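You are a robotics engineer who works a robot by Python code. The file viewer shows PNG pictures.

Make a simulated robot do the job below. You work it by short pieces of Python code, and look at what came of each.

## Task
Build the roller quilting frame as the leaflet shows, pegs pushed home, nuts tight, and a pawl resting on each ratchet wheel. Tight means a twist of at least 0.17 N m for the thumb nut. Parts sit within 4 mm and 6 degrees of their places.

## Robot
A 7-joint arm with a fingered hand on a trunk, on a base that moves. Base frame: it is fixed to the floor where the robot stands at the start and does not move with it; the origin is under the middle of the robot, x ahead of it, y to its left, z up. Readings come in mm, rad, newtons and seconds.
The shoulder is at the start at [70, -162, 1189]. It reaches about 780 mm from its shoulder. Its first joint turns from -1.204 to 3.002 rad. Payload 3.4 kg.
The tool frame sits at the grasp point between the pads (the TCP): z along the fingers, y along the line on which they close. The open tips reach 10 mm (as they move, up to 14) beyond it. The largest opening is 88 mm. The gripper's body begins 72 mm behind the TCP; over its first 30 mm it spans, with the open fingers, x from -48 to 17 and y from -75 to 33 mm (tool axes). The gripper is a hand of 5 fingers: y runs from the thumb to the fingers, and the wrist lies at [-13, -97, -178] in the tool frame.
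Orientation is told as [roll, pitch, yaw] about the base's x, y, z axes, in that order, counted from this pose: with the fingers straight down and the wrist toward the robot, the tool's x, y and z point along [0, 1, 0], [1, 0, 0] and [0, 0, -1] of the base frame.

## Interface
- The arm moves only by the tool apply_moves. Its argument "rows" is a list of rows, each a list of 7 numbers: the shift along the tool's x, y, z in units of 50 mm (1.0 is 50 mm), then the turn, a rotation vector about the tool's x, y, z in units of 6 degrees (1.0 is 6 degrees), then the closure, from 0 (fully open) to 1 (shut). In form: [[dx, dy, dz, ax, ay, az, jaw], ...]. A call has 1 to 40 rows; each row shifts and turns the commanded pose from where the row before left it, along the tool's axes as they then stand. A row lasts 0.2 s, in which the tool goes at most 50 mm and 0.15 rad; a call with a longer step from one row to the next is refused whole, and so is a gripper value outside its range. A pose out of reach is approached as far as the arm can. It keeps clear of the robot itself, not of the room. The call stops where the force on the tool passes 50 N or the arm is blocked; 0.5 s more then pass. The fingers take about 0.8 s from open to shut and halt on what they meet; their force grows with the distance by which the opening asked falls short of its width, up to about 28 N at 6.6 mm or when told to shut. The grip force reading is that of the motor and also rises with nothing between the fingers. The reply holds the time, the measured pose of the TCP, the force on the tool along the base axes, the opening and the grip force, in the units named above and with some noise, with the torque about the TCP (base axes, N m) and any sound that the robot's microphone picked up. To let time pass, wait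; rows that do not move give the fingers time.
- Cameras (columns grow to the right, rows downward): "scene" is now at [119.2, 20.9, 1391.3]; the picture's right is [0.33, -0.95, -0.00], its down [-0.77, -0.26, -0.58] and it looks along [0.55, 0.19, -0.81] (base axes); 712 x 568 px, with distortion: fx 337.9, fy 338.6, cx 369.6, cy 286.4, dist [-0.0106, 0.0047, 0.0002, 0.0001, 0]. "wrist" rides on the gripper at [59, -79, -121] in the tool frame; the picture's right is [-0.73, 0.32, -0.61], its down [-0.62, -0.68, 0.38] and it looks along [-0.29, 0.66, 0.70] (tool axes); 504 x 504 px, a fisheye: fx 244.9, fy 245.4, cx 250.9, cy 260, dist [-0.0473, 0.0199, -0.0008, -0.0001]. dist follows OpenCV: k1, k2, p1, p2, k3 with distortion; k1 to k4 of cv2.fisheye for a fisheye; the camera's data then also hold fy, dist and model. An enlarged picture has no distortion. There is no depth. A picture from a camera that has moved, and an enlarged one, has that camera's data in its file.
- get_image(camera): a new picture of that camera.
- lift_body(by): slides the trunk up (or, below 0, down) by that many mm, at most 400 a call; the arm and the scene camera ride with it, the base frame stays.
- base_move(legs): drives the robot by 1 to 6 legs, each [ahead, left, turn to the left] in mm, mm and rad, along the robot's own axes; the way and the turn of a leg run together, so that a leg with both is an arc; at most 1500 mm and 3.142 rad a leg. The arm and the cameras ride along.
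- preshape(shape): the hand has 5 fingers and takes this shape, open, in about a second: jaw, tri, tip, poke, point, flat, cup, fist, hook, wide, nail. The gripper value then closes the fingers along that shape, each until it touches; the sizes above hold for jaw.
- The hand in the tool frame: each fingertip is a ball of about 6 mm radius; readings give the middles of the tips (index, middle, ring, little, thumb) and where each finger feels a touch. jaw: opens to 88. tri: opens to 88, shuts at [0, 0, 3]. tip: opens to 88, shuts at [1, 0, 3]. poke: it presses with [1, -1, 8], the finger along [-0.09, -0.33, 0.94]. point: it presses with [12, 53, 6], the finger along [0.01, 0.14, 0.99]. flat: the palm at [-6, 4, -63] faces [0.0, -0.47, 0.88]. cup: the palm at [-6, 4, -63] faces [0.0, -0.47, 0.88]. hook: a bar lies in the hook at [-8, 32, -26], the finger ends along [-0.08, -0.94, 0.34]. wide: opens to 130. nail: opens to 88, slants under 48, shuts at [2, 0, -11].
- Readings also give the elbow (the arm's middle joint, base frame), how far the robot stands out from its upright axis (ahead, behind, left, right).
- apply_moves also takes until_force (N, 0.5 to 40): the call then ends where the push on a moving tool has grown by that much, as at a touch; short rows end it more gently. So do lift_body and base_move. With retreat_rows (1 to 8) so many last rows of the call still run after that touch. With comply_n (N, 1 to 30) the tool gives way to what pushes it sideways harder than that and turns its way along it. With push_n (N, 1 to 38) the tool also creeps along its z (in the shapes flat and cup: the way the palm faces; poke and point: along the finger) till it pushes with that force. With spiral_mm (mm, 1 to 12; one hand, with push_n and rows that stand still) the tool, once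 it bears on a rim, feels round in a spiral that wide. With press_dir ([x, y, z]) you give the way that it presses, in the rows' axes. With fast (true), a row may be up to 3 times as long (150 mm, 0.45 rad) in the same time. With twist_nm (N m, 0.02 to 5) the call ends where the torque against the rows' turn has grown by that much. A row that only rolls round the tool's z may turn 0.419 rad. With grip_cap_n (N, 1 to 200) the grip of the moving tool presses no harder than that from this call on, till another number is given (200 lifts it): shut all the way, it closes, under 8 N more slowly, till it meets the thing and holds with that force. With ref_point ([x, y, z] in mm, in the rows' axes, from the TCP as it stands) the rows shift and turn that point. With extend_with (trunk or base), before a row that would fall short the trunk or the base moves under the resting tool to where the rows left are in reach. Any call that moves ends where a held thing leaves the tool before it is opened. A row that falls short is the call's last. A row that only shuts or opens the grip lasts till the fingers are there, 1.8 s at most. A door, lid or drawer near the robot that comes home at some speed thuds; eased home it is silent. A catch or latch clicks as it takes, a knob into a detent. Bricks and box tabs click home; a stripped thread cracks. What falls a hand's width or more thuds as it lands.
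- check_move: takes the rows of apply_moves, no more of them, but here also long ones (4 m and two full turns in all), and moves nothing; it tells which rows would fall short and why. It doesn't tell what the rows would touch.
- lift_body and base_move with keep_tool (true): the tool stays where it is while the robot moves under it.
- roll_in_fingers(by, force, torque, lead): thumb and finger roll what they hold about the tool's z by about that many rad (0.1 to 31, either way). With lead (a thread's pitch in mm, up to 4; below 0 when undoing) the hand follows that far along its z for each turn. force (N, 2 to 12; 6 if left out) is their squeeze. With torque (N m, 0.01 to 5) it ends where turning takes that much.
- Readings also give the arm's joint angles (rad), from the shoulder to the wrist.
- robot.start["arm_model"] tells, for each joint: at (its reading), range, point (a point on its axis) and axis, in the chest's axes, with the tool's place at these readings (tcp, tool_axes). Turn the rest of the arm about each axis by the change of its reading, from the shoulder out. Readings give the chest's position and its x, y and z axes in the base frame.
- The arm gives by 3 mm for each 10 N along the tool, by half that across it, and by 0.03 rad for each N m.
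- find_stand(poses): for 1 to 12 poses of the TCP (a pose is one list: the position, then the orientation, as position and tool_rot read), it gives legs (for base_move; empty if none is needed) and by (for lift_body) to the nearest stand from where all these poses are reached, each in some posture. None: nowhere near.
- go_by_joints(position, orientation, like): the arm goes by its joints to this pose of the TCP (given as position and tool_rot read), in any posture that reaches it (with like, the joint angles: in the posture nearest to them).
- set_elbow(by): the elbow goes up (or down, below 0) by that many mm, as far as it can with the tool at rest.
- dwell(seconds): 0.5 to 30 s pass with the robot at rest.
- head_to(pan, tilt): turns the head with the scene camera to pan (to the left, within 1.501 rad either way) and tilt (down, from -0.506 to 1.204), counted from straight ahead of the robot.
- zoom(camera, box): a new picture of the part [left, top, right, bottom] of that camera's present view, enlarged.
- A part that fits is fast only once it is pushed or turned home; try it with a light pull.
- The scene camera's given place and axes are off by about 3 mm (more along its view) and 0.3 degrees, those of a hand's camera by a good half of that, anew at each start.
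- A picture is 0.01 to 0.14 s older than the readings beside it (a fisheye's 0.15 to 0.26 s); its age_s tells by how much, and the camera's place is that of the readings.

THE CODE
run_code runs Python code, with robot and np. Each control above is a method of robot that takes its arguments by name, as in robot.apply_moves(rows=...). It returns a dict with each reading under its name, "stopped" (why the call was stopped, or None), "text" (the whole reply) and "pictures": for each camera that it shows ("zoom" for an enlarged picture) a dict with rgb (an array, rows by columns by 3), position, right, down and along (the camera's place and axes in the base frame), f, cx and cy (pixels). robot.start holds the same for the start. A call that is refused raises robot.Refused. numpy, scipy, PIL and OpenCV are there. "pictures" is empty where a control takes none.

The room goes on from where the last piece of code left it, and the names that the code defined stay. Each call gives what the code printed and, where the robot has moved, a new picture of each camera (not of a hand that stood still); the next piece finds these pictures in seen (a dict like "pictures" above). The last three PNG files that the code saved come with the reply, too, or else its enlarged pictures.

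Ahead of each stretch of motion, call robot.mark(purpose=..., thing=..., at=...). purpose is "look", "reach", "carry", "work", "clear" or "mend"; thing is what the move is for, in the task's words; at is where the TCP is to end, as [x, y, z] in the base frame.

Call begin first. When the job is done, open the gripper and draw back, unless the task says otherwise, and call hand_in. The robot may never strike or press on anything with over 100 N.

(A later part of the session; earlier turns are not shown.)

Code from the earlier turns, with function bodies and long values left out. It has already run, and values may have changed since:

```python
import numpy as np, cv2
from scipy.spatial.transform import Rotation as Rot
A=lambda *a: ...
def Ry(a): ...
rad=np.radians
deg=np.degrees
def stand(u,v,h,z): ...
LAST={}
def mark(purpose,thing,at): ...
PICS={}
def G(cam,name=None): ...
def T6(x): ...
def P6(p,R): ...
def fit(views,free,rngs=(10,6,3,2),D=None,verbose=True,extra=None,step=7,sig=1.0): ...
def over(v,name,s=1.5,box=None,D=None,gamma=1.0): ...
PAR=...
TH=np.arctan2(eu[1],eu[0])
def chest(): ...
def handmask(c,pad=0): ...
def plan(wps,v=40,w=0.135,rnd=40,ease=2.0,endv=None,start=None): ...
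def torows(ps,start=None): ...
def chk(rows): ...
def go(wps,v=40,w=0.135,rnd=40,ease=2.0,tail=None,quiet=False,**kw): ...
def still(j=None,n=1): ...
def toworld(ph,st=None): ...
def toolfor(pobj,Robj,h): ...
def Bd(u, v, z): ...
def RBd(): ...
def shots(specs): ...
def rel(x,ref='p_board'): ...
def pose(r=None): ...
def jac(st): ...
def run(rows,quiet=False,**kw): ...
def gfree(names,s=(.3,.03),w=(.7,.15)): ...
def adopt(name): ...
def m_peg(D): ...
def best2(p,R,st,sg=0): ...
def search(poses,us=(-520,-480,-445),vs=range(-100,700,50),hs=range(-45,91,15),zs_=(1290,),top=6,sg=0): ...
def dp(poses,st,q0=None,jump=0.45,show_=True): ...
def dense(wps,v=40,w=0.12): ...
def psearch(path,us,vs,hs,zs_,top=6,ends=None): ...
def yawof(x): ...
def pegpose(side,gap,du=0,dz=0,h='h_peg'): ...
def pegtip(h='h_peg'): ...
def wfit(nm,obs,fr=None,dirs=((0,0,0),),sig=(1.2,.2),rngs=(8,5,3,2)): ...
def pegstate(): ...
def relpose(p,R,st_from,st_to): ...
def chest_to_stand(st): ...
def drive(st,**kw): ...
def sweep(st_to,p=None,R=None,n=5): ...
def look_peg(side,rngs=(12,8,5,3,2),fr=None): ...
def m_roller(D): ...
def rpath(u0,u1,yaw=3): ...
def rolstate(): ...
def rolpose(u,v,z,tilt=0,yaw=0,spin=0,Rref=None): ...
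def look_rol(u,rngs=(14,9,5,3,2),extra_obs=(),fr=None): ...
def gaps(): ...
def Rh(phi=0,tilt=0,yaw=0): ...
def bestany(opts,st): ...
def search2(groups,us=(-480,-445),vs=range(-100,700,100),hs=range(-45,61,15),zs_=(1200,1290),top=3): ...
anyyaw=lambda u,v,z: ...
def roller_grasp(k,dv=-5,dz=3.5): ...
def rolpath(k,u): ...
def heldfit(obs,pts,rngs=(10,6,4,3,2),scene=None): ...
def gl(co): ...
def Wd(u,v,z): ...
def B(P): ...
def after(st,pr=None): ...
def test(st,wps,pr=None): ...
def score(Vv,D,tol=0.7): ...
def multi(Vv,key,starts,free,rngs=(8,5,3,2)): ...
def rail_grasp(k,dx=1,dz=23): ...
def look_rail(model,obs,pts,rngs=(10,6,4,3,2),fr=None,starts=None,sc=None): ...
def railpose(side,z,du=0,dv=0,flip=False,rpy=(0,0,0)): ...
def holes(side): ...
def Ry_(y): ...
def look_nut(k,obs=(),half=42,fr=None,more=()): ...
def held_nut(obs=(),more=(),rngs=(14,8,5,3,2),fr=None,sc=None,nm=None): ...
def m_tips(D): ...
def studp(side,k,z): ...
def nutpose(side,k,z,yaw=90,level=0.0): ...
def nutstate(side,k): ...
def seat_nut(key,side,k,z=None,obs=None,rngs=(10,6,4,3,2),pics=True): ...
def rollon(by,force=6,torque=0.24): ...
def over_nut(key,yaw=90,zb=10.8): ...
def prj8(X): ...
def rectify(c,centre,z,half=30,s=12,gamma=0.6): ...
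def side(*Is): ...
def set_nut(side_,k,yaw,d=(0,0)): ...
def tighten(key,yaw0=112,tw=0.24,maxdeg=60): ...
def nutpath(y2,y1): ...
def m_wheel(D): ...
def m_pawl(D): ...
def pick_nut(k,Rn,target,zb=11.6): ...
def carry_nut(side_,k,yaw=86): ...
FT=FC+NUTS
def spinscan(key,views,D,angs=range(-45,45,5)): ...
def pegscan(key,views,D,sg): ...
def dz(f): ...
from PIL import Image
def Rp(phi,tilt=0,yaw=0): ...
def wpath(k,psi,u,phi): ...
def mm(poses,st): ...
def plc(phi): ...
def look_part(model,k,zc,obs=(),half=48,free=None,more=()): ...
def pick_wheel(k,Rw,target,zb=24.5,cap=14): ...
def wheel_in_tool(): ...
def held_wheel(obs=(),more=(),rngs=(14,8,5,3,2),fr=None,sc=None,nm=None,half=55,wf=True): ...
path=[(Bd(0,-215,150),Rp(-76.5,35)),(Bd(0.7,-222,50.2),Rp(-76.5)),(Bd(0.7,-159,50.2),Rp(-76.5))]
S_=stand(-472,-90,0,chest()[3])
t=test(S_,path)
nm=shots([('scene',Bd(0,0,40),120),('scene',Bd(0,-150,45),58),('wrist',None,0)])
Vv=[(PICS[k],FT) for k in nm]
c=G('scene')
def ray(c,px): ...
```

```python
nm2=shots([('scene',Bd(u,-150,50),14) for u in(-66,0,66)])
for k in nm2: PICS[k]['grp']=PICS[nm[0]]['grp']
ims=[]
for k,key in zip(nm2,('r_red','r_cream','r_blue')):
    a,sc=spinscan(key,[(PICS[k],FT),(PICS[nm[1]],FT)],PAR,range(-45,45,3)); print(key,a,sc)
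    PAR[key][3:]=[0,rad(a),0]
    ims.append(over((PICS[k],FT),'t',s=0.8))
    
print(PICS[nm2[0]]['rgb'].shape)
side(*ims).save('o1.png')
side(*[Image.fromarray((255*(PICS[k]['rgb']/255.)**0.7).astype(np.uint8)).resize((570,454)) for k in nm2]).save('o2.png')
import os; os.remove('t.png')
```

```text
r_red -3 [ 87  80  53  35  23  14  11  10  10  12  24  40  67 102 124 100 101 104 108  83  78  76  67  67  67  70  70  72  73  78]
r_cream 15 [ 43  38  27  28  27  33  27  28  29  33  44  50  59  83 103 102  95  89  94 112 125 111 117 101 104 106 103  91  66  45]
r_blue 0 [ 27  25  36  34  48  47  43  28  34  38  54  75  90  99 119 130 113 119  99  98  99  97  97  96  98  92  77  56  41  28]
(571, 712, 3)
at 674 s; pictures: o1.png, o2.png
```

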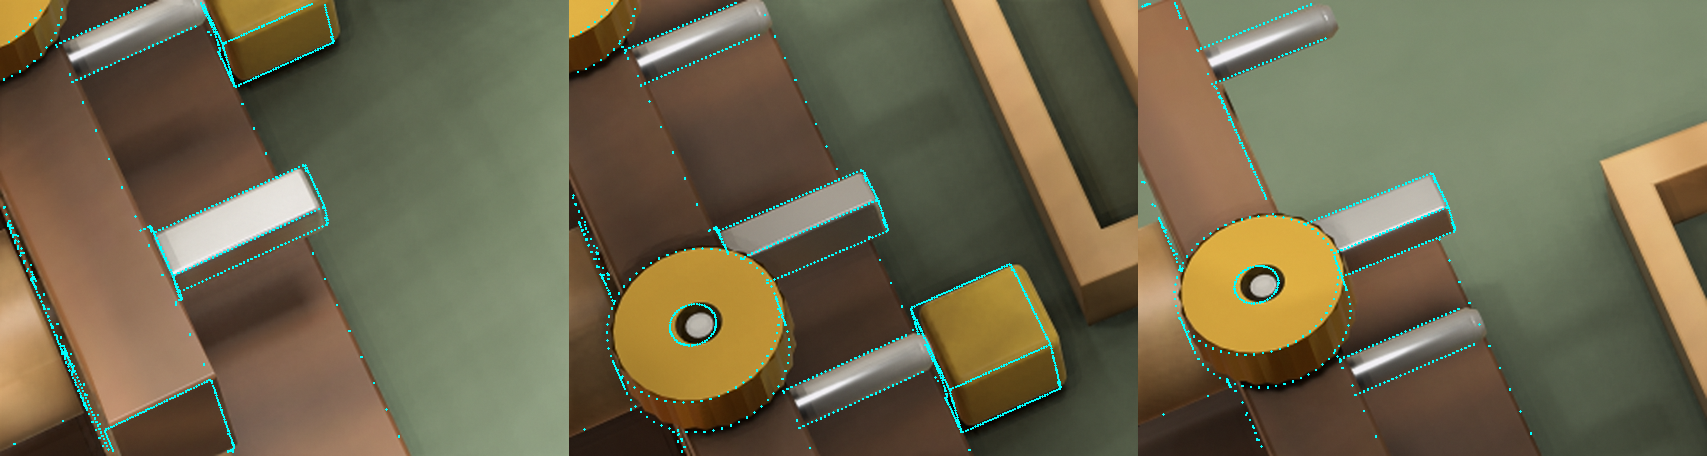

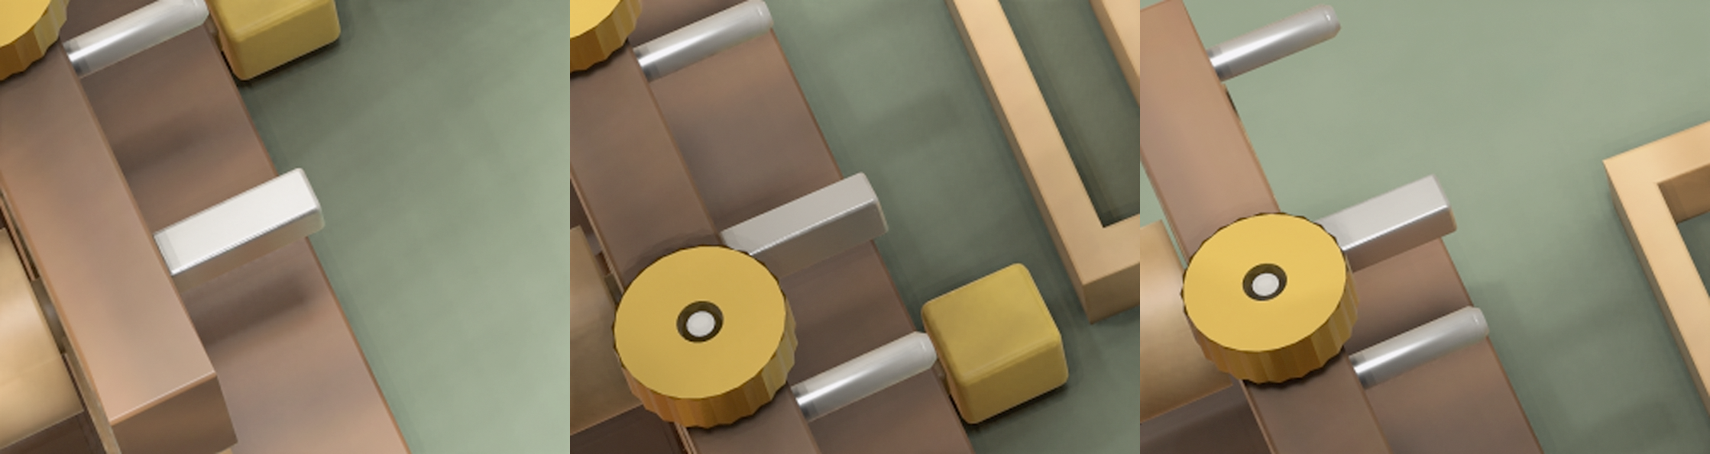

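```python
PAR['r_cream'][3:]=[0,rad(17),0]; PAR['r_red'][3:]=[0,0,0]; PAR['r_blue'][3:]=[0,rad(2),0]
def shaft(key):
    q,Q=T6(PAR[key]); pb,Rb=T6(PAR['p_board'])
    L=PAR['roller']; tip=A(0,-(L[1]/2+L[4]+L[6]),0)
    return pb+Rb@(q+Q@tip), Rb@Q
def wheelpose(key,gap,near=None):
    "tool pose with the toothed face 'gap' mm short of the shaft tip"
    tip,Q=shaft(key); best=None
    near=Rp(-78) if near is None else near
    for k in range(4):
        Qk=Q@Ry(k*np.pi/2); z=-Qk[:,1]; x=Qk[:,0]; Rwh=np.c_[x,np.cross(z,x),z]
        tp,tR=toolfor(tip+z*gap,Rwh,PAR['h_wh'])
        a=Rot.from_matrix(near.T@tR).magnitude()
        if best is None or a<best[0]: best=(a,tp,tR)
    return best[1],best[2]
def inb(P): pb,Rb=T6(PAR['p_board']); return Rb.T@(A(P)-pb)
def phiof(R): y=RBd().T@R[:,1]; return deg(np.arctan2(-y[0],-y[2]))
ph,Rq=wheelpose('r_cream',36); print(inb(ph),phiof(Rq),inb(shaft('r_cream')[0]))
wps=[(Bd(0,-215,155),Rp(phiof(Rq),35),1),(ph+A(0,0,35)+RBd()@A(0,-6,0),Rq,1),(ph,Rq,1)]
ps=plan(wps,40,0.125,[50,20],3)
print([inb(q_).round(0).tolist() for q_,_,_ in ps])
rows=torows(ps)+still(1,2)
t=chk(rows+[[0,0,0.7,0,0,0,1]]*2); print(len(rows),t[:100])
if t.startswith('every row'):
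    run(rows); print(LAST['elbow'],LAST['fingertips'])
```

```text
[   1.73 -219.63   50.26] -78.46576419499199 [   0.95 -159.34   50.25]
[[20.0, -69.0, 167.0], [19.0, -79.0, 166.0], [17.0, -95.0, 165.0], [14.0, -113.0, 163.0], [12.0, -132.0, 162.0], [9.0, -150.0, 160.0], [6.0, -168.0, 159.0], [4.0, -185.0, 156.0], [3.0, -198.0, 151.0], [1.0, -209.0, 144.0], [1.0, -216.0, 134.0], [1.0, -220.0, 122.0], [1.0, -222.0, 109.0], [1.0, -224.0, 96.0], [2.0, -224.0, 87.0], [2.0, -223.0, 67.0], [2.0, -220.0, 55.0], [2.0, -220.0, 50.0]]
20 every row is in reach
fingertips at the last pose, as now bent (base frame): [[606.0, -57.0, 911.0],
t 679.1 B [ -29.1  -211.88  904.64] rpy [90.76 11.62  1.8 ] (read-true [-0.23 -0.01 -0.04] ) F [ 0.01  0.03 -0.36] T [-0.01  0.01 -0.01] w 15.9 g 13.6 q [ 0.45  0.85 -1.24  1.28  0.28  0.71  2.25] stop: None
    {'touch': [[4.8, 10.0, 2.9], [-5.8, 9.6, 3.2], None, None, [0.1, -12.0, 1.7]]}
[404.3, -434.6, 1091.2] [[5.5, 13.2, 4.5], [-8.0, 12.5, 2.4], [-21.2, -4.1, -54.8], [-30.7, -4.0, -59.2], [0.5, -15.2, 1.9]]
at 679 s; pictures: scene, wrist
```

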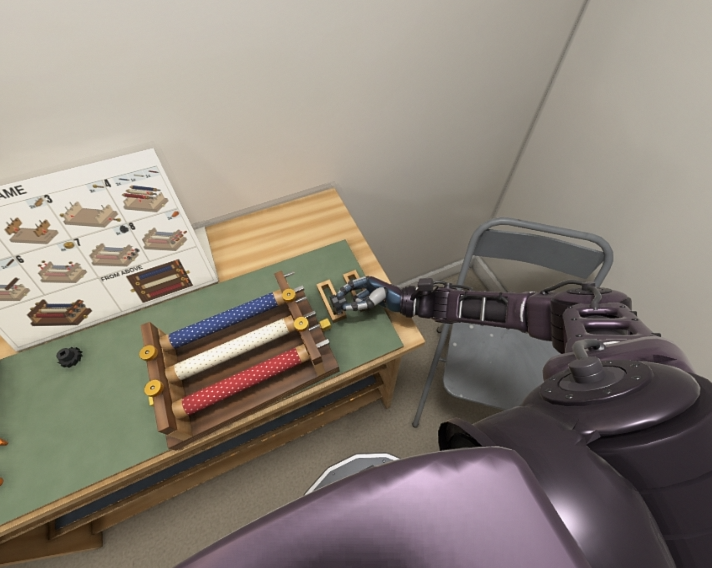

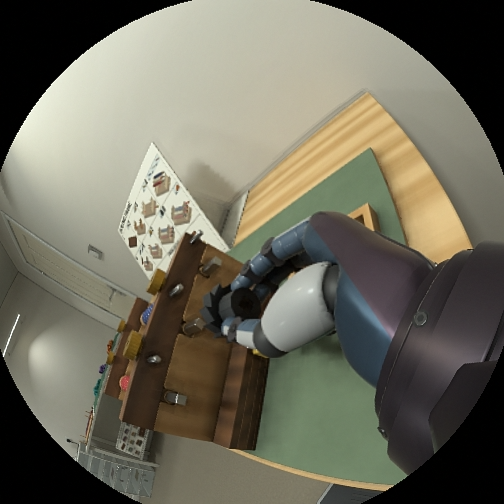

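```python
def look_wheel(key,extra=(),fr=None,rngs=(12,8,5,3,2),obs=None):
    obs=FT if obs is None else obs
    pn=T6(toworld(PAR['h_wh']))[0]; tip,Q=shaft(key); zt=pose()[1][:,2]
    nm=shots([('wrist',None,0),('wrist',(pn-zt*8+tip)/2,50),('scene',(pn+tip)/2,26),('scene',Bd(0,-140,45),62),('wrist',Bd(0,-140,60),120)]+list(extra))
    for k in nm: handmask(PICS[k],-1)
    wfit(nm,obs)
    Vv=[(PICS[n],[(m_wheel,'h_wh','held')]+list(obs)) for n in nm]
    f={'h_wh':[1.5,1.5,1.5,rad(4),rad(4),rad(4)],'p_board':[1,1,0.2,0,0,rad(0.3)],key:[0.5,0.7,0.3,0,rad(4),0],**gfree(nm,w=(1,0.15))}
    if fr: f.update(fr)
    fit(Vv,f,rngs=rngs,step=4)
    adopt(nm[0]); wheel_in_tool(); wstate(key)
    over(Vv[1],'o1',s=1.8,gamma=0.6); over(Vv[2],'o2',s=1.3,gamma=0.7)
    return Vv,nm
def wstate(key):
    tip,Q=shaft(key); q,W=T6(toworld(PAR['h_wh']))
    d=RBd().T@(q-tip); ax=RBd().T@(-W[:,2]); x=Q.T@W[:,0]
    sp=(deg(np.arctan2(-x[2],x[0]))+45)%90-45
    print('face - tip (u,v,z)',d,'axis leans u,z (deg)',deg(ax[[0,2]]),'spin wheel - shaft',round(sp,1))
    return d,sp
Vv,nm=look_wheel('r_cream')
```

```text
h_wh [-1.12 -1.09 25.07  2.16  2.27  0.06] +- [0.07 0.09 0.16 0.   0.   0.  ]
p_board [-41.95   7.38 854.88] rpy [0.   0.   2.93] +- [0.36 0.36 0.18] [0.   0.   0.04]
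r_cream [ 0.87  1.47 50.07  0.    0.29  0.  ] +- [0.07 0.07 0.09 0.   0.01 0.  ]
g_101w [ 0.38 -2.11 -0.84] [-0.14 -0.11 -0.04] +- [0.36 0.39 0.2 ] [0.04 0.05 0.06]
g_101s [-0.05  0.19 -0.  ] [-0.01  0.02  0.01] +- [0.28 0.28 0.25] [0.02 0.02 0.03]
n,med [(658, 0.53), (680, 0.55), (783, 0.46), (1170, 0.45), (891, 0.41)]
face centre in tool [-1.12 -1.09 25.07] axis leans to x,y (deg) [-1.72 -1.25] hole spin about tool z 3.1
face - tip (u,v,z) [ -0.14 -38.19  -1.77] axis leans u,z (deg) [-0.24 -0.85] spin wheel - shaft -1.9
at 679 s; pictures: o1.png, o2.png
```

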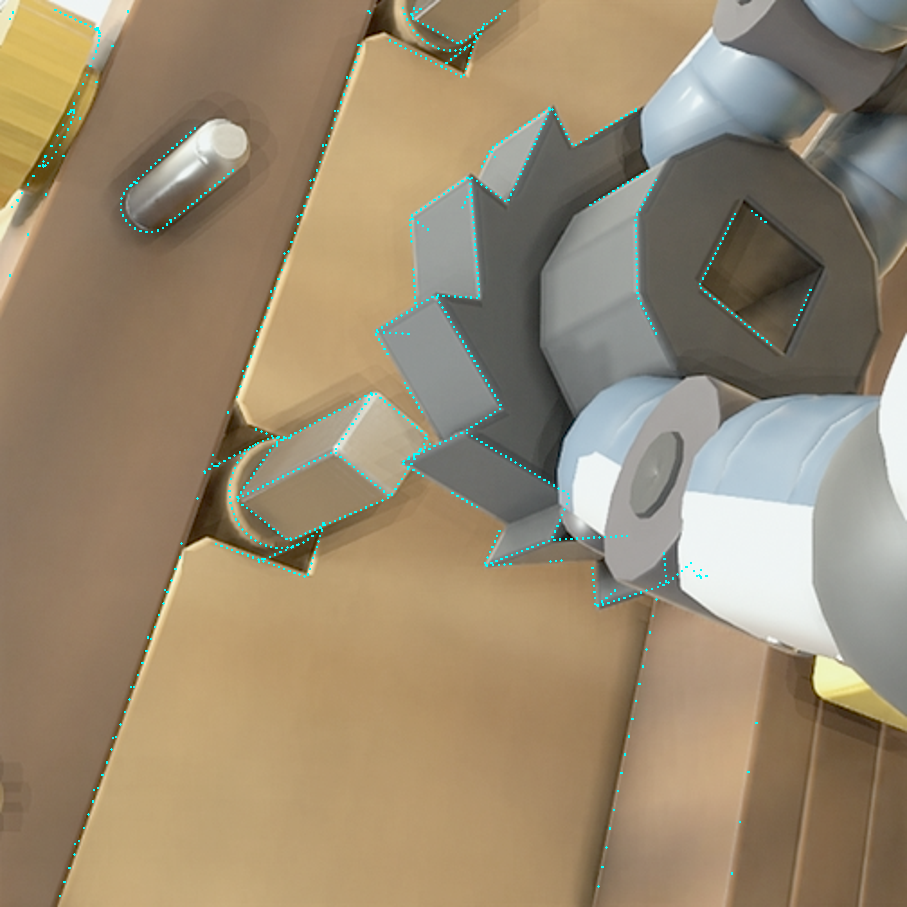

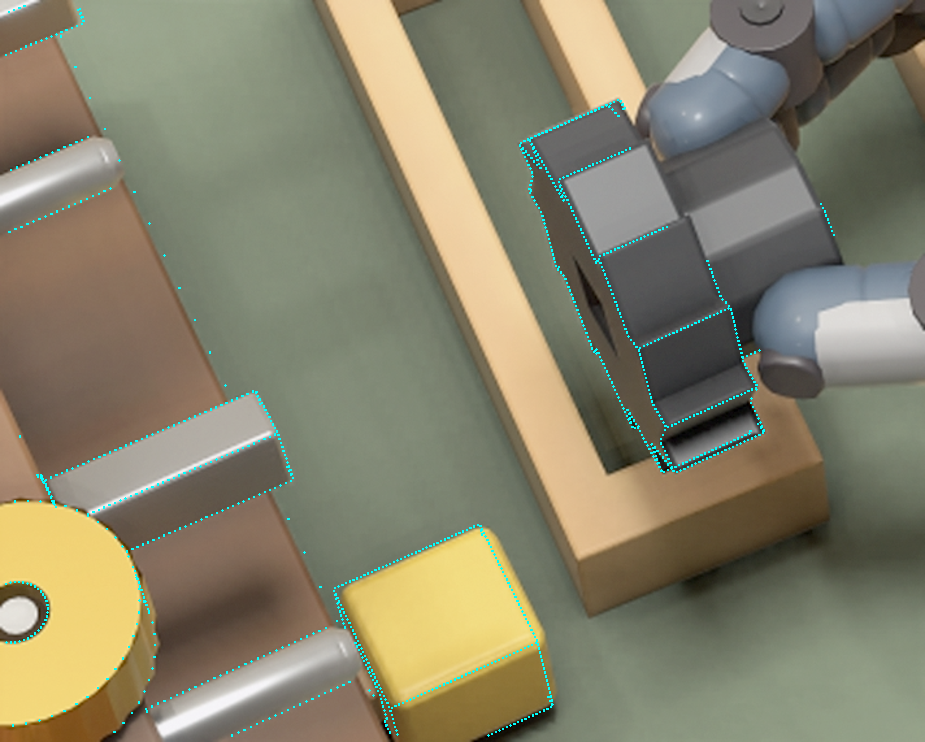

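```python
ph,Rq=wheelpose('r_cream',3.5)
go([(ph-RBd()@A(0,12,0),Rq,1),(ph,Rq,1)],v=12,rnd=6,tail=still(1,2))
Vv,nm=look_wheel('r_cream',fr={'r_cream':[0.2,0.5,0.15,0,rad(1),0]},rngs=(8,5,3,2))
```

```text
t 680.9 B [ -30.68 -176.88  907.91] rpy [91.6  13.19  1.93] (read-true [ 0.05 -0.26  0.39] ) F [-0.01 -0.34 -0.37] T [-0.    0.03  0.  ] w 15.9 g 13.6 q [ 0.44  0.82 -1.23  1.36  0.3   0.6   2.23] stop: None
    {'touch': [[4.6, 9.8, 3.1], [-5.7, 10.0, 2.8], None, None, [0.0, -11.9, 2.0]]}
h_wh [-1.29 -0.97 25.27  2.17  2.27  0.06] +- [0.07 0.08 0.14 0.   0.   0.  ]
p_board [-41.98   7.34 854.94] rpy [0.   0.   2.97] +- [0.35 0.35 0.18] [0.   0.   0.04]
r_cream [ 0.86  1.5  50.07  0.    0.29  0.  ] +- [0.07 0.05 0.11 0.   0.01 0.  ]
g_102w [ 0.81 -2.06 -2.7 ] [-0.12 -0.1  -0.1 ] +- [0.35 0.38 0.19] [0.04 0.05 0.06]
g_102s [-0.07  0.19  0.11] [-0.01  0.02  0.01] +- [0.28 0.28 0.24] [0.02 0.02 0.03]
n,med [(669, 0.52), (479, 0.57), (1020, 0.43), (1154, 0.44), (1010, 0.43)]
face centre in tool [-1.29 -0.97 25.27] axis leans to x,y (deg) [-1.72 -1.55] hole spin about tool z 2.7
face - tip (u,v,z) [ 0.55 -2.99 -0.21] axis leans u,z (deg) [-0.4  0.1] spin wheel - shaft -0.7
at 681 s; pictures: scene, wrist, o1.png, o2.png
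```

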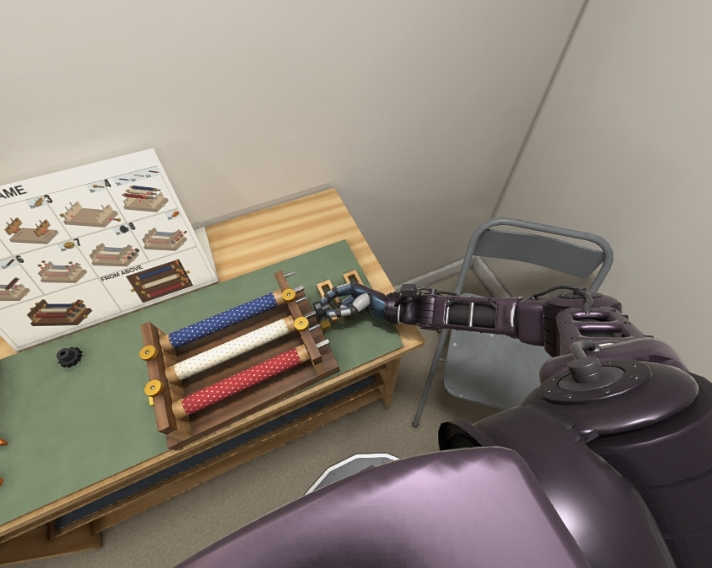

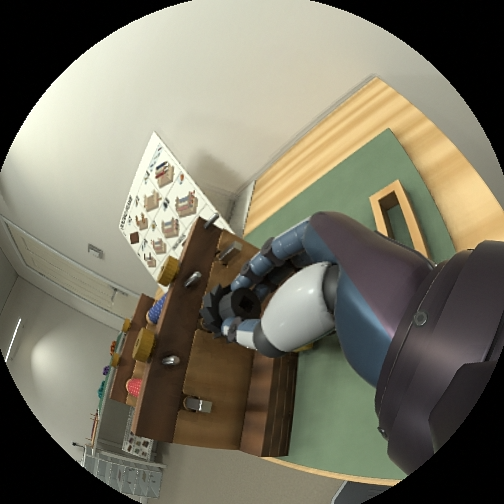

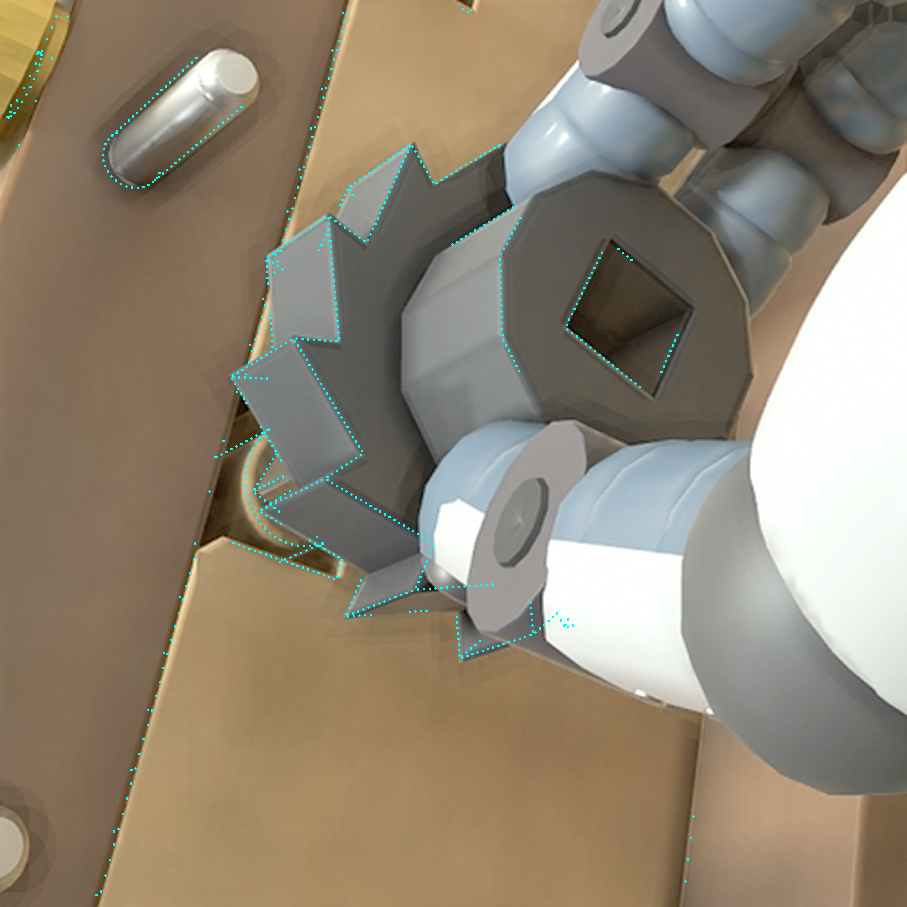

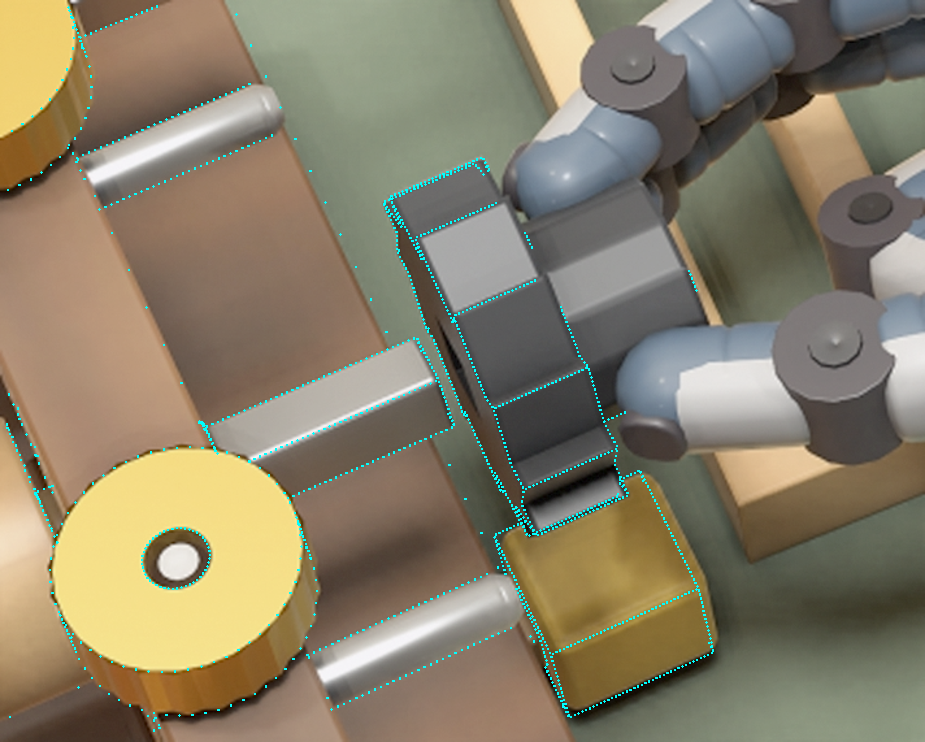

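```python
def slide_on(key,depth=26.5,uf=3.0,off=(0,0,0)):
    d,sp=wstate(key); g0=-d[1]
    gs=[g for g in np.arange(g0-1.0,-3,-1.2)]
    gs+= [g for g in np.arange(gs[-1]-2.5,-depth+1,-2.5)]+[-depth]
    ps=[]
    for g in gs:
        p_,R_=wheelpose(key,g,near=pose()[1]); ps.append((p_+RBd()@A(off),R_,1))
    r=run(torows(ps),until_force=uf)
    wstate(key); return r
mark('work','ratchet wheel',wheelpose('r_cream',-24.8)[0])
r=slide_on('r_cream')
```

```text
face - tip (u,v,z) [ 0.55 -2.99 -0.21] axis leans u,z (deg) [-0.4  0.1] spin wheel - shaft -0.7
t 684.1 B [ -33.99 -147.16  907.57] rpy [91.76 14.35  1.49] (read-true [-0.47  0.11  0.73] ) F [ 0.56 -2.17  0.6 ] T [ 0.02 -0.01 -0.02] w 15.9 g 14.0 q [ 0.42  0.78 -1.21  1.42  0.32  0.51  2.2 ] stop: None
    {'touch': [[5.2, 10.2, 2.4], [-5.7, 9.1, 2.4], None, None, [-0.3, -12.8, 2.0]]}
face - tip (u,v,z) [-1.3  29.07  2.3 ] axis leans u,z (deg) [-0.01  0.42] spin wheel - shaft 0.5
at 684 s; pictures: scene, wrist
```

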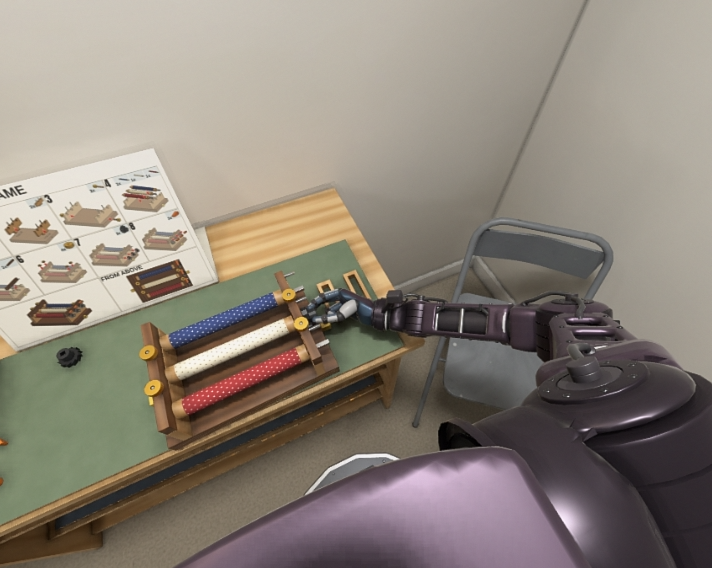

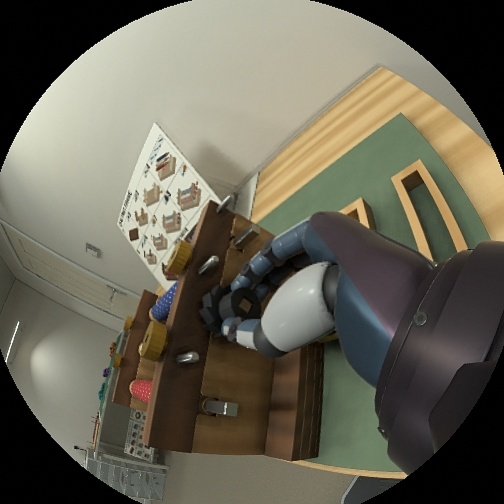

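```python
Vv,nm=look_wheel('r_cream',fr={'r_cream':[0.2,0.7,0.15,0,rad(3),0]},rngs=(10,6,4,3,2))
q,W=T6(toworld(PAR['h_wh'])); print(inb(q))
```

```text
h_wh [-1.56 -0.4  26.19  2.18  2.26  0.05] +- [0.07 0.09 0.16 0.   0.   0.  ]
p_board [-42.3    7.57 854.99] rpy [0.   0.   3.01] +- [0.36 0.35 0.18] [0.   0.   0.04]
r_cream [ 0.83  1.74 50.06  0.    0.29  0.  ] +- [0.14 0.05 0.14 0.   0.05 0.  ]
g_103w [ 1.69 -3.9  -1.92] [-0.18 -0.08 -0.06] +- [0.35 0.38 0.19] [0.04 0.05 0.06]
g_103s [-0.12  0.34  0.05] [0.   0.02 0.02] +- [0.28 0.28 0.24] [0.02 0.02 0.03]
n,med [(703, 0.53), (373, 0.68), (810, 0.44), (1031, 0.47), (1039, 0.51)]
face centre in tool [-1.56 -0.4  26.19] axis leans to x,y (deg) [-1.58 -1.05] hole spin about tool z 2.1
face - tip (u,v,z) [ 0.11 25.29 -0.12] axis leans u,z (deg) [0.6  0.24] spin wheel - shaft -0.1
[   0.94 -132.92   49.94]
at 684 s; pictures: o1.png, o2.png
```

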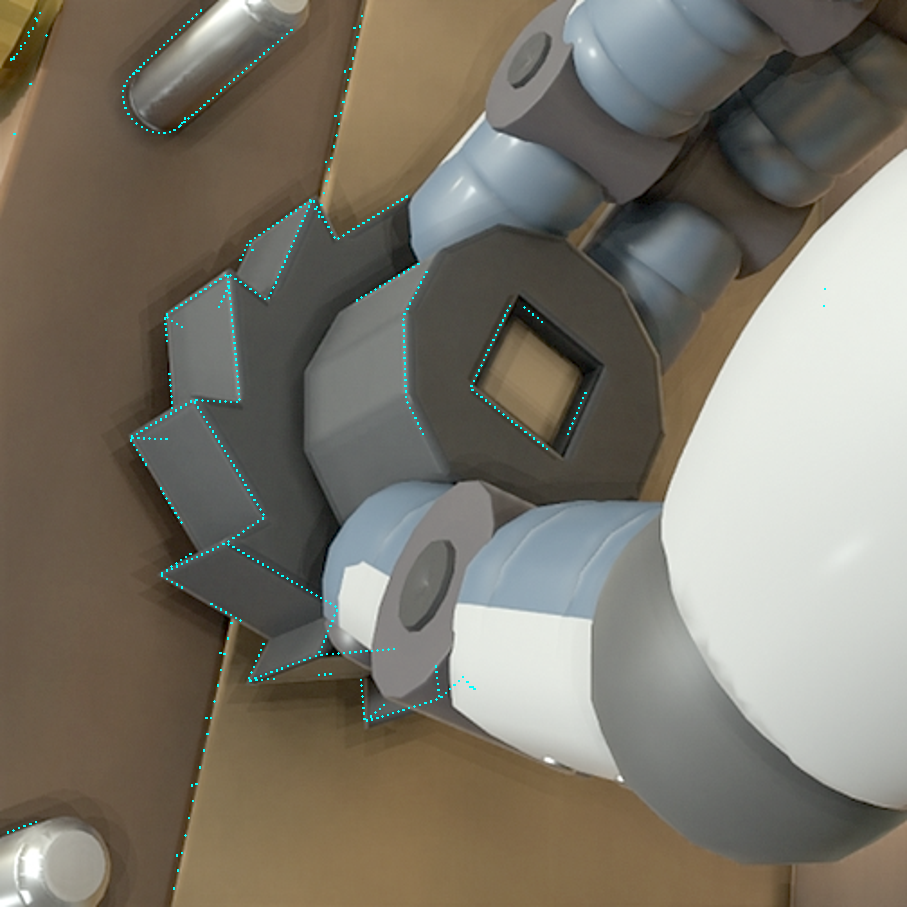

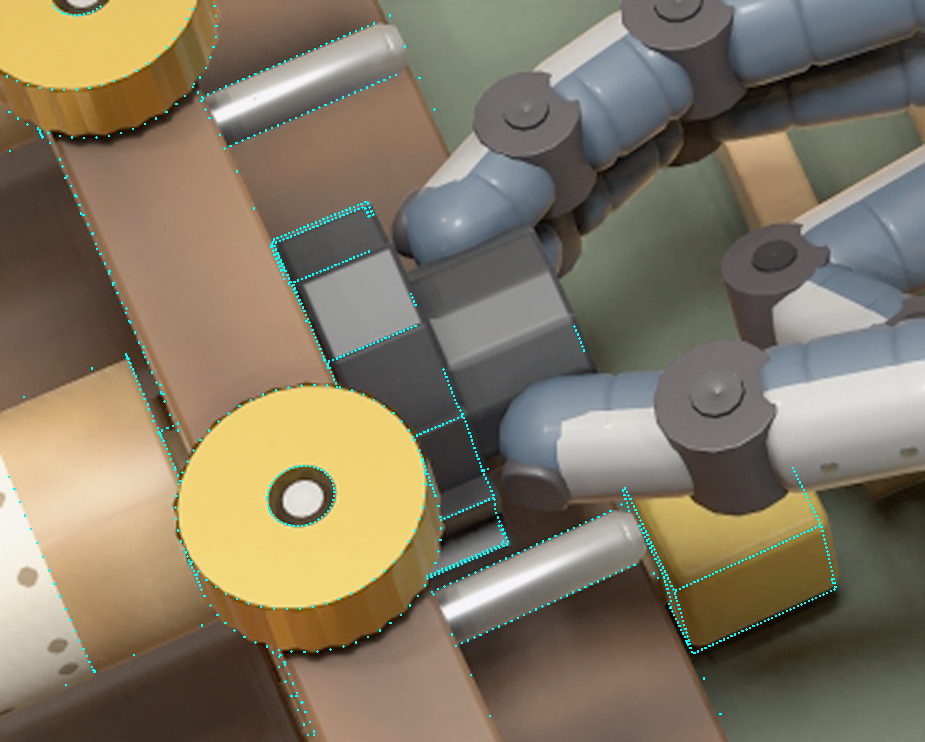

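```python
def torel(x):
    q,Q=T6(x); pb,Rb=T6(PAR['p_board']); return P6(Rb.T@(q-pb),Rb.T@Q)
PAR['r_wM']=torel(toworld(PAR['h_wh']))
def leave(back=48,j=0.56,thing='ratchet wheel'):
    p,R=pose(); mark('clear',thing,p-RBd()@A(0,back,0))
    rows=still(j,1)+torows(plan([(p-RBd()@A(0,back,0),R,j)],22,0.1,10))+still(j,1)
    return run(rows)
leave()
WH=[(m_wheel,'r_wM','p_board')]
nm=shots([('wrist',None,0),('wrist',Bd(0,-150,50),50),('scene',Bd(0,-165,15),26),('scene',Bd(0,-140,45),62),('wrist',Bd(0,-140,60),120),('wrist',Bd(0,-171,-10),40)])
for k in nm: handmask(PICS[k],0)
wfit(nm,FT+WH)
Vv=[(PICS[n],FT+WH) for n in nm]
fit(Vv,{'r_wM':[0.5,1,0.5,rad(3),rad(3),rad(3)],'p_board':[1,1,0.2,0,0,rad(0.3)],'r_pegR':[0.5,2,0.5,0,0,0],'r_cream':[0.2,0.7,0.15,0,0,0],'r_red':[0.5,0.7,0.3,0,rad(4),0],'r_blue':[0.5,0.7,0.3,0,rad(4),0],**gfree(nm,w=(1,0.15))},rngs=(10,6,4,3,2),step=4)
adopt(nm[0])
over(Vv[5],'o1',s=1.5,gamma=0.6); over(Vv[2],'o2',s=1.3,gamma=0.7); over(Vv[4],'o3',s=1.8,gamma=0.6)
```

```text
t 686.6 B [ -30.73 -194.13  907.13] rpy [91.72 14.33  1.46] (read-true [-0.34  0.72  0.07] ) F [ 0.63  0.07 -0.3 ] T [-0.01  0.02 -0.01] w 36.8 g 0.0 q [ 0.45  0.85 -1.25  1.34  0.31  0.64  2.27] stop: None
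r_wM [   0.94 -132.86   48.95    1.56    0.21   -0.24] +- [0.1  0.11 0.12 0.01 0.01 0.  ]
p_board [-41.87   7.39 855.05] rpy [0.   0.   2.97] +- [0.37 0.36 0.18] [0.   0.   0.05]
r_pegR [  -0.49 -170.4   -12.25   -0.01    0.      0.  ] +- [0.23 0.1  0.44 0.   0.   0.  ]
r_cream [ 0.8   1.89 50.05  0.    0.29  0.  ] +- [0.17 0.1  0.15 0.   0.   0.  ]
r_red [-65.5    1.45  50.33   0.    -0.01   0.  ] +- [0.11 0.08 0.19 0.   0.03 0.  ]
r_blue [66.61  1.58 49.97  0.   -0.    0.  ] +- [0.19 0.13 0.22 0.   0.04 0.  ]
g_104w [ 0.85 -2.65 -1.62] [-0.16 -0.06 -0.11] +- [0.37 0.39 0.2 ] [0.04 0.04 0.06]
g_104s [-0.12  0.25  0.01] [0.01 0.   0.02] +- [0.28 0.28 0.26] [0.03 0.02 0.03]
n,med [(622, 0.55), (470, 0.57), (593, 0.41), (1114, 0.35), (886, 0.4), (23, 1.29)]
at 687 s; pictures: scene, wrist, o1.png, o2.png, o3.png
```

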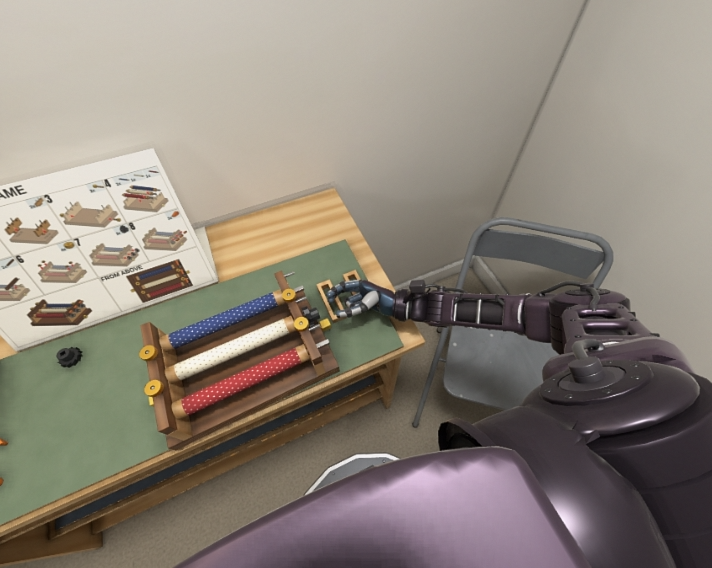

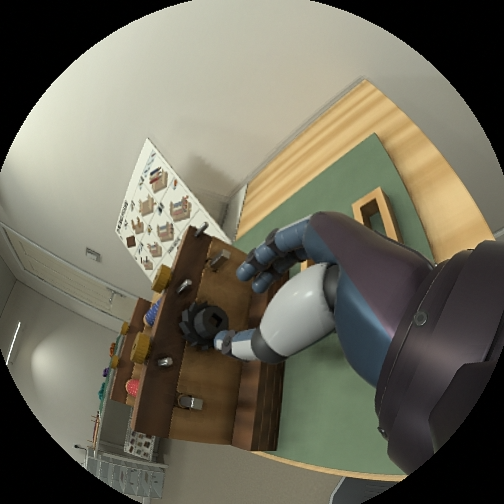

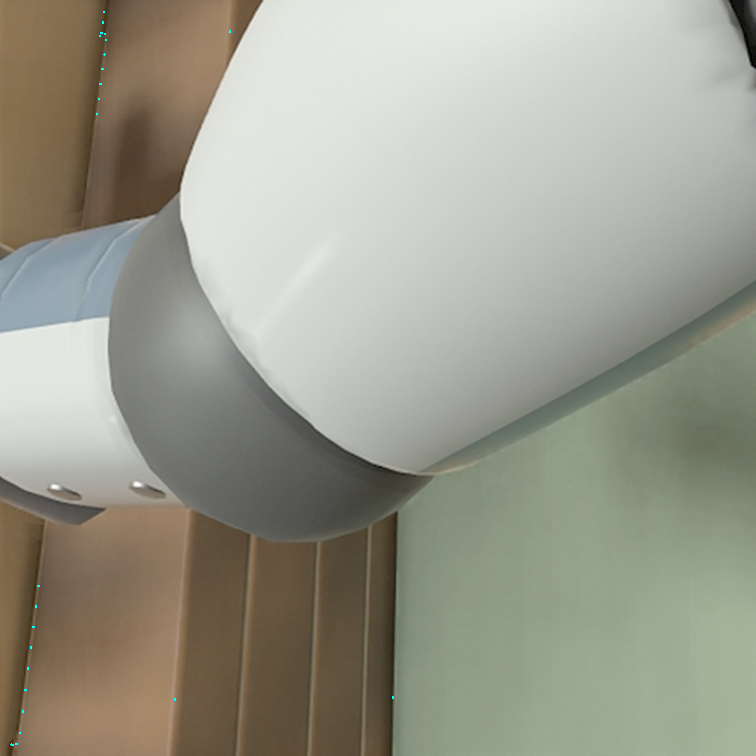

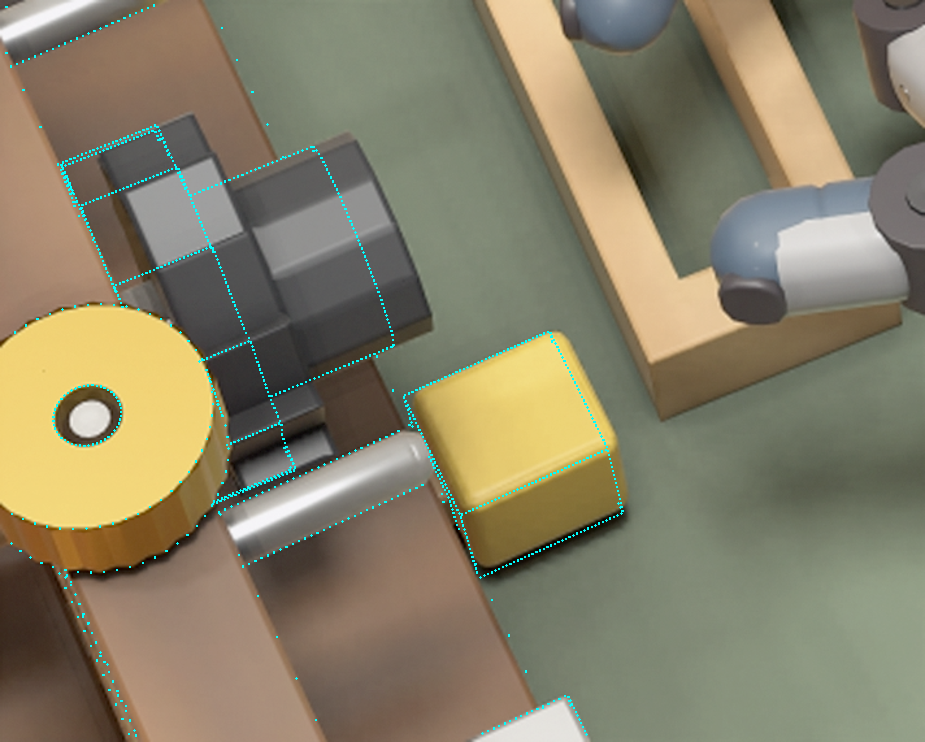

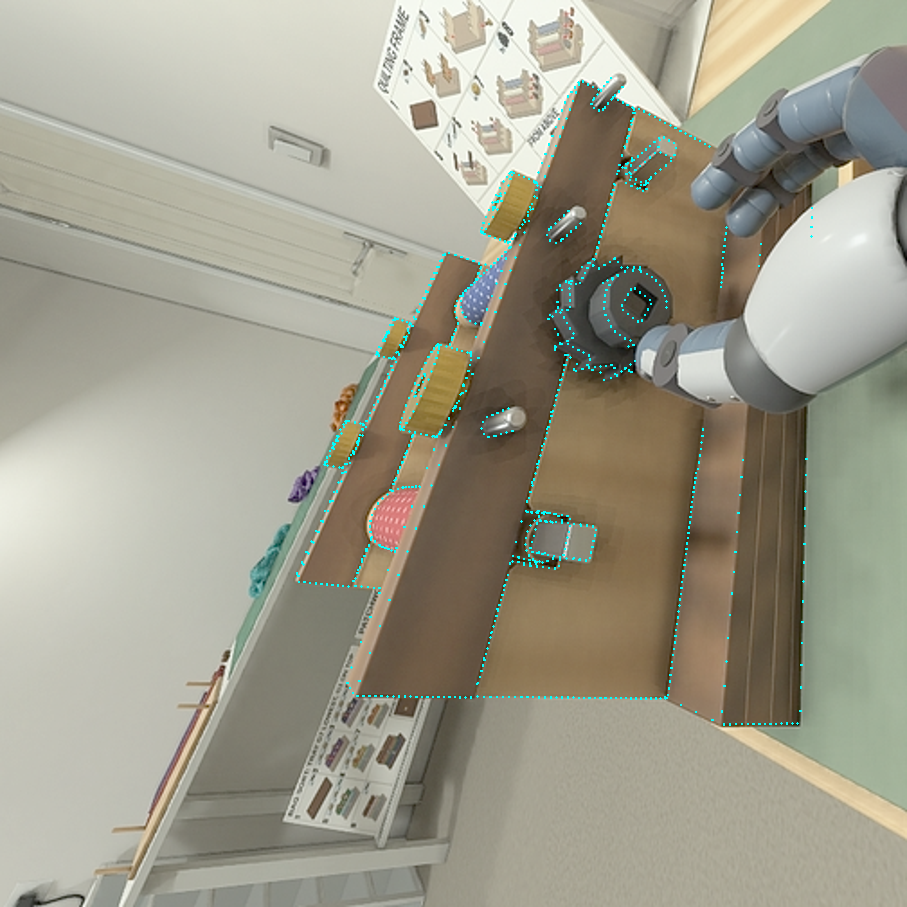

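```python
PAR['r_wM'][1]=-138; PAR['r_wM'][2]=50
fr={'r_wM':[0.5,1.5,0.5,rad(3),rad(3),rad(3)],'p_board':[1,1,0.2,0,0,rad(0.3)],**gfree(nm,w=(1,0.15))}
fit(Vv,fr,rngs=(12,8,5,3,2),step=4)
pv=pegscan('r_pegR',Vv[2:4],PAR,-1)
PAR['r_pegR'][1]=-pv
over(Vv[2],'o2',s=1.3,gamma=0.7); over(Vv[1],'o1',s=1.5,gamma=0.6)
print(LAST['fingertips'], inb(pose()[0]))
dz(m_peg); print(PAR['board'],PAR['holder'],rel(PAR['p_hA']),rel(PAR['p_hB']))
```

```text
r_wM [   0.22 -137.24   49.45    1.56    0.24   -0.24] +- [0.06 0.04 0.06 0.   0.   0.  ]
p_board [-41.79   7.33 855.09] rpy [0.   0.   2.96] +- [0.35 0.35 0.18] [0.   0.   0.04]
g_104w [ 0.95 -2.49 -1.66] [-0.15 -0.06 -0.1 ] +- [0.35 0.38 0.19] [0.04 0.04 0.06]
g_104s [-0.09  0.23  0.07] [0.01 0.   0.02] +- [0.28 0.28 0.24] [0.02 0.02 0.03]
n,med [(622, 0.52), (642, 0.64), (793, 0.37), (1201, 0.35), (899, 0.38), (22, 1.68)]
[(np.float64(168.5), 78), (np.float64(169.0), 81), (np.float64(169.5), 93), (np.float64(170.0), 116), (np.float64(170.5), 161), (np.float64(171.0), 156), (np.float64(171.5), 177), (np.float64(172.0), 172), (np.float64(172.5), 146), (np.float64(173.0), 125), (np.float64(173.5), 104), (np.float64(174.0), 103), (np.float64(174.5), 94), (np.float64(175.0), 109), (np.float64(175.5), 116)]
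[[7.0, 25.2, 3.7], [-7.0, 25.1, 2.9], [-21.4, -5.6, -47.5], [-30.6, -6.6, -52.5], [-0.2, -26.1, 2.9]] [   0.76 -204.55   50.42]
== m_peg (D)
D 'peg' [] <unp> =>a, al; =>s, L; boxe a <unary negative> 2 / al <unary negative> 2 / a <unary negative> 2 / t3 a 2 / al 2 / a 2 / t3 (2) boxe s <unary negative> 2 / al 2 / s <unary negative> 2 / t3 s 2 / al 2 / L + s 2 / t3 (2) + sb a <unary negative> 2 / al <unary negative> 2 / a <unary negative> 2 / t3 a 2 / al 2 / a 2 / t3 (2) sb s <unary negative> 2 / 0 s <unary negative> 2 / t3 s 2 / al 2 / L + s 2 / t3 (2) l2 t2 RET
[200.1  319.68  28.16  81.18  17.09 125.13  22.  ] [98.79 31.91 16.32 83.11 17.09] (array([  52.06, -207.15,  -28.66]), array([ 0.02,  0.05, -2.07])) (array([  49.67, -271.62,  -28.75]), array([ 0.01,  0.05, -2.21]))
at 687 s; pictures: o2.png, o1.png
```

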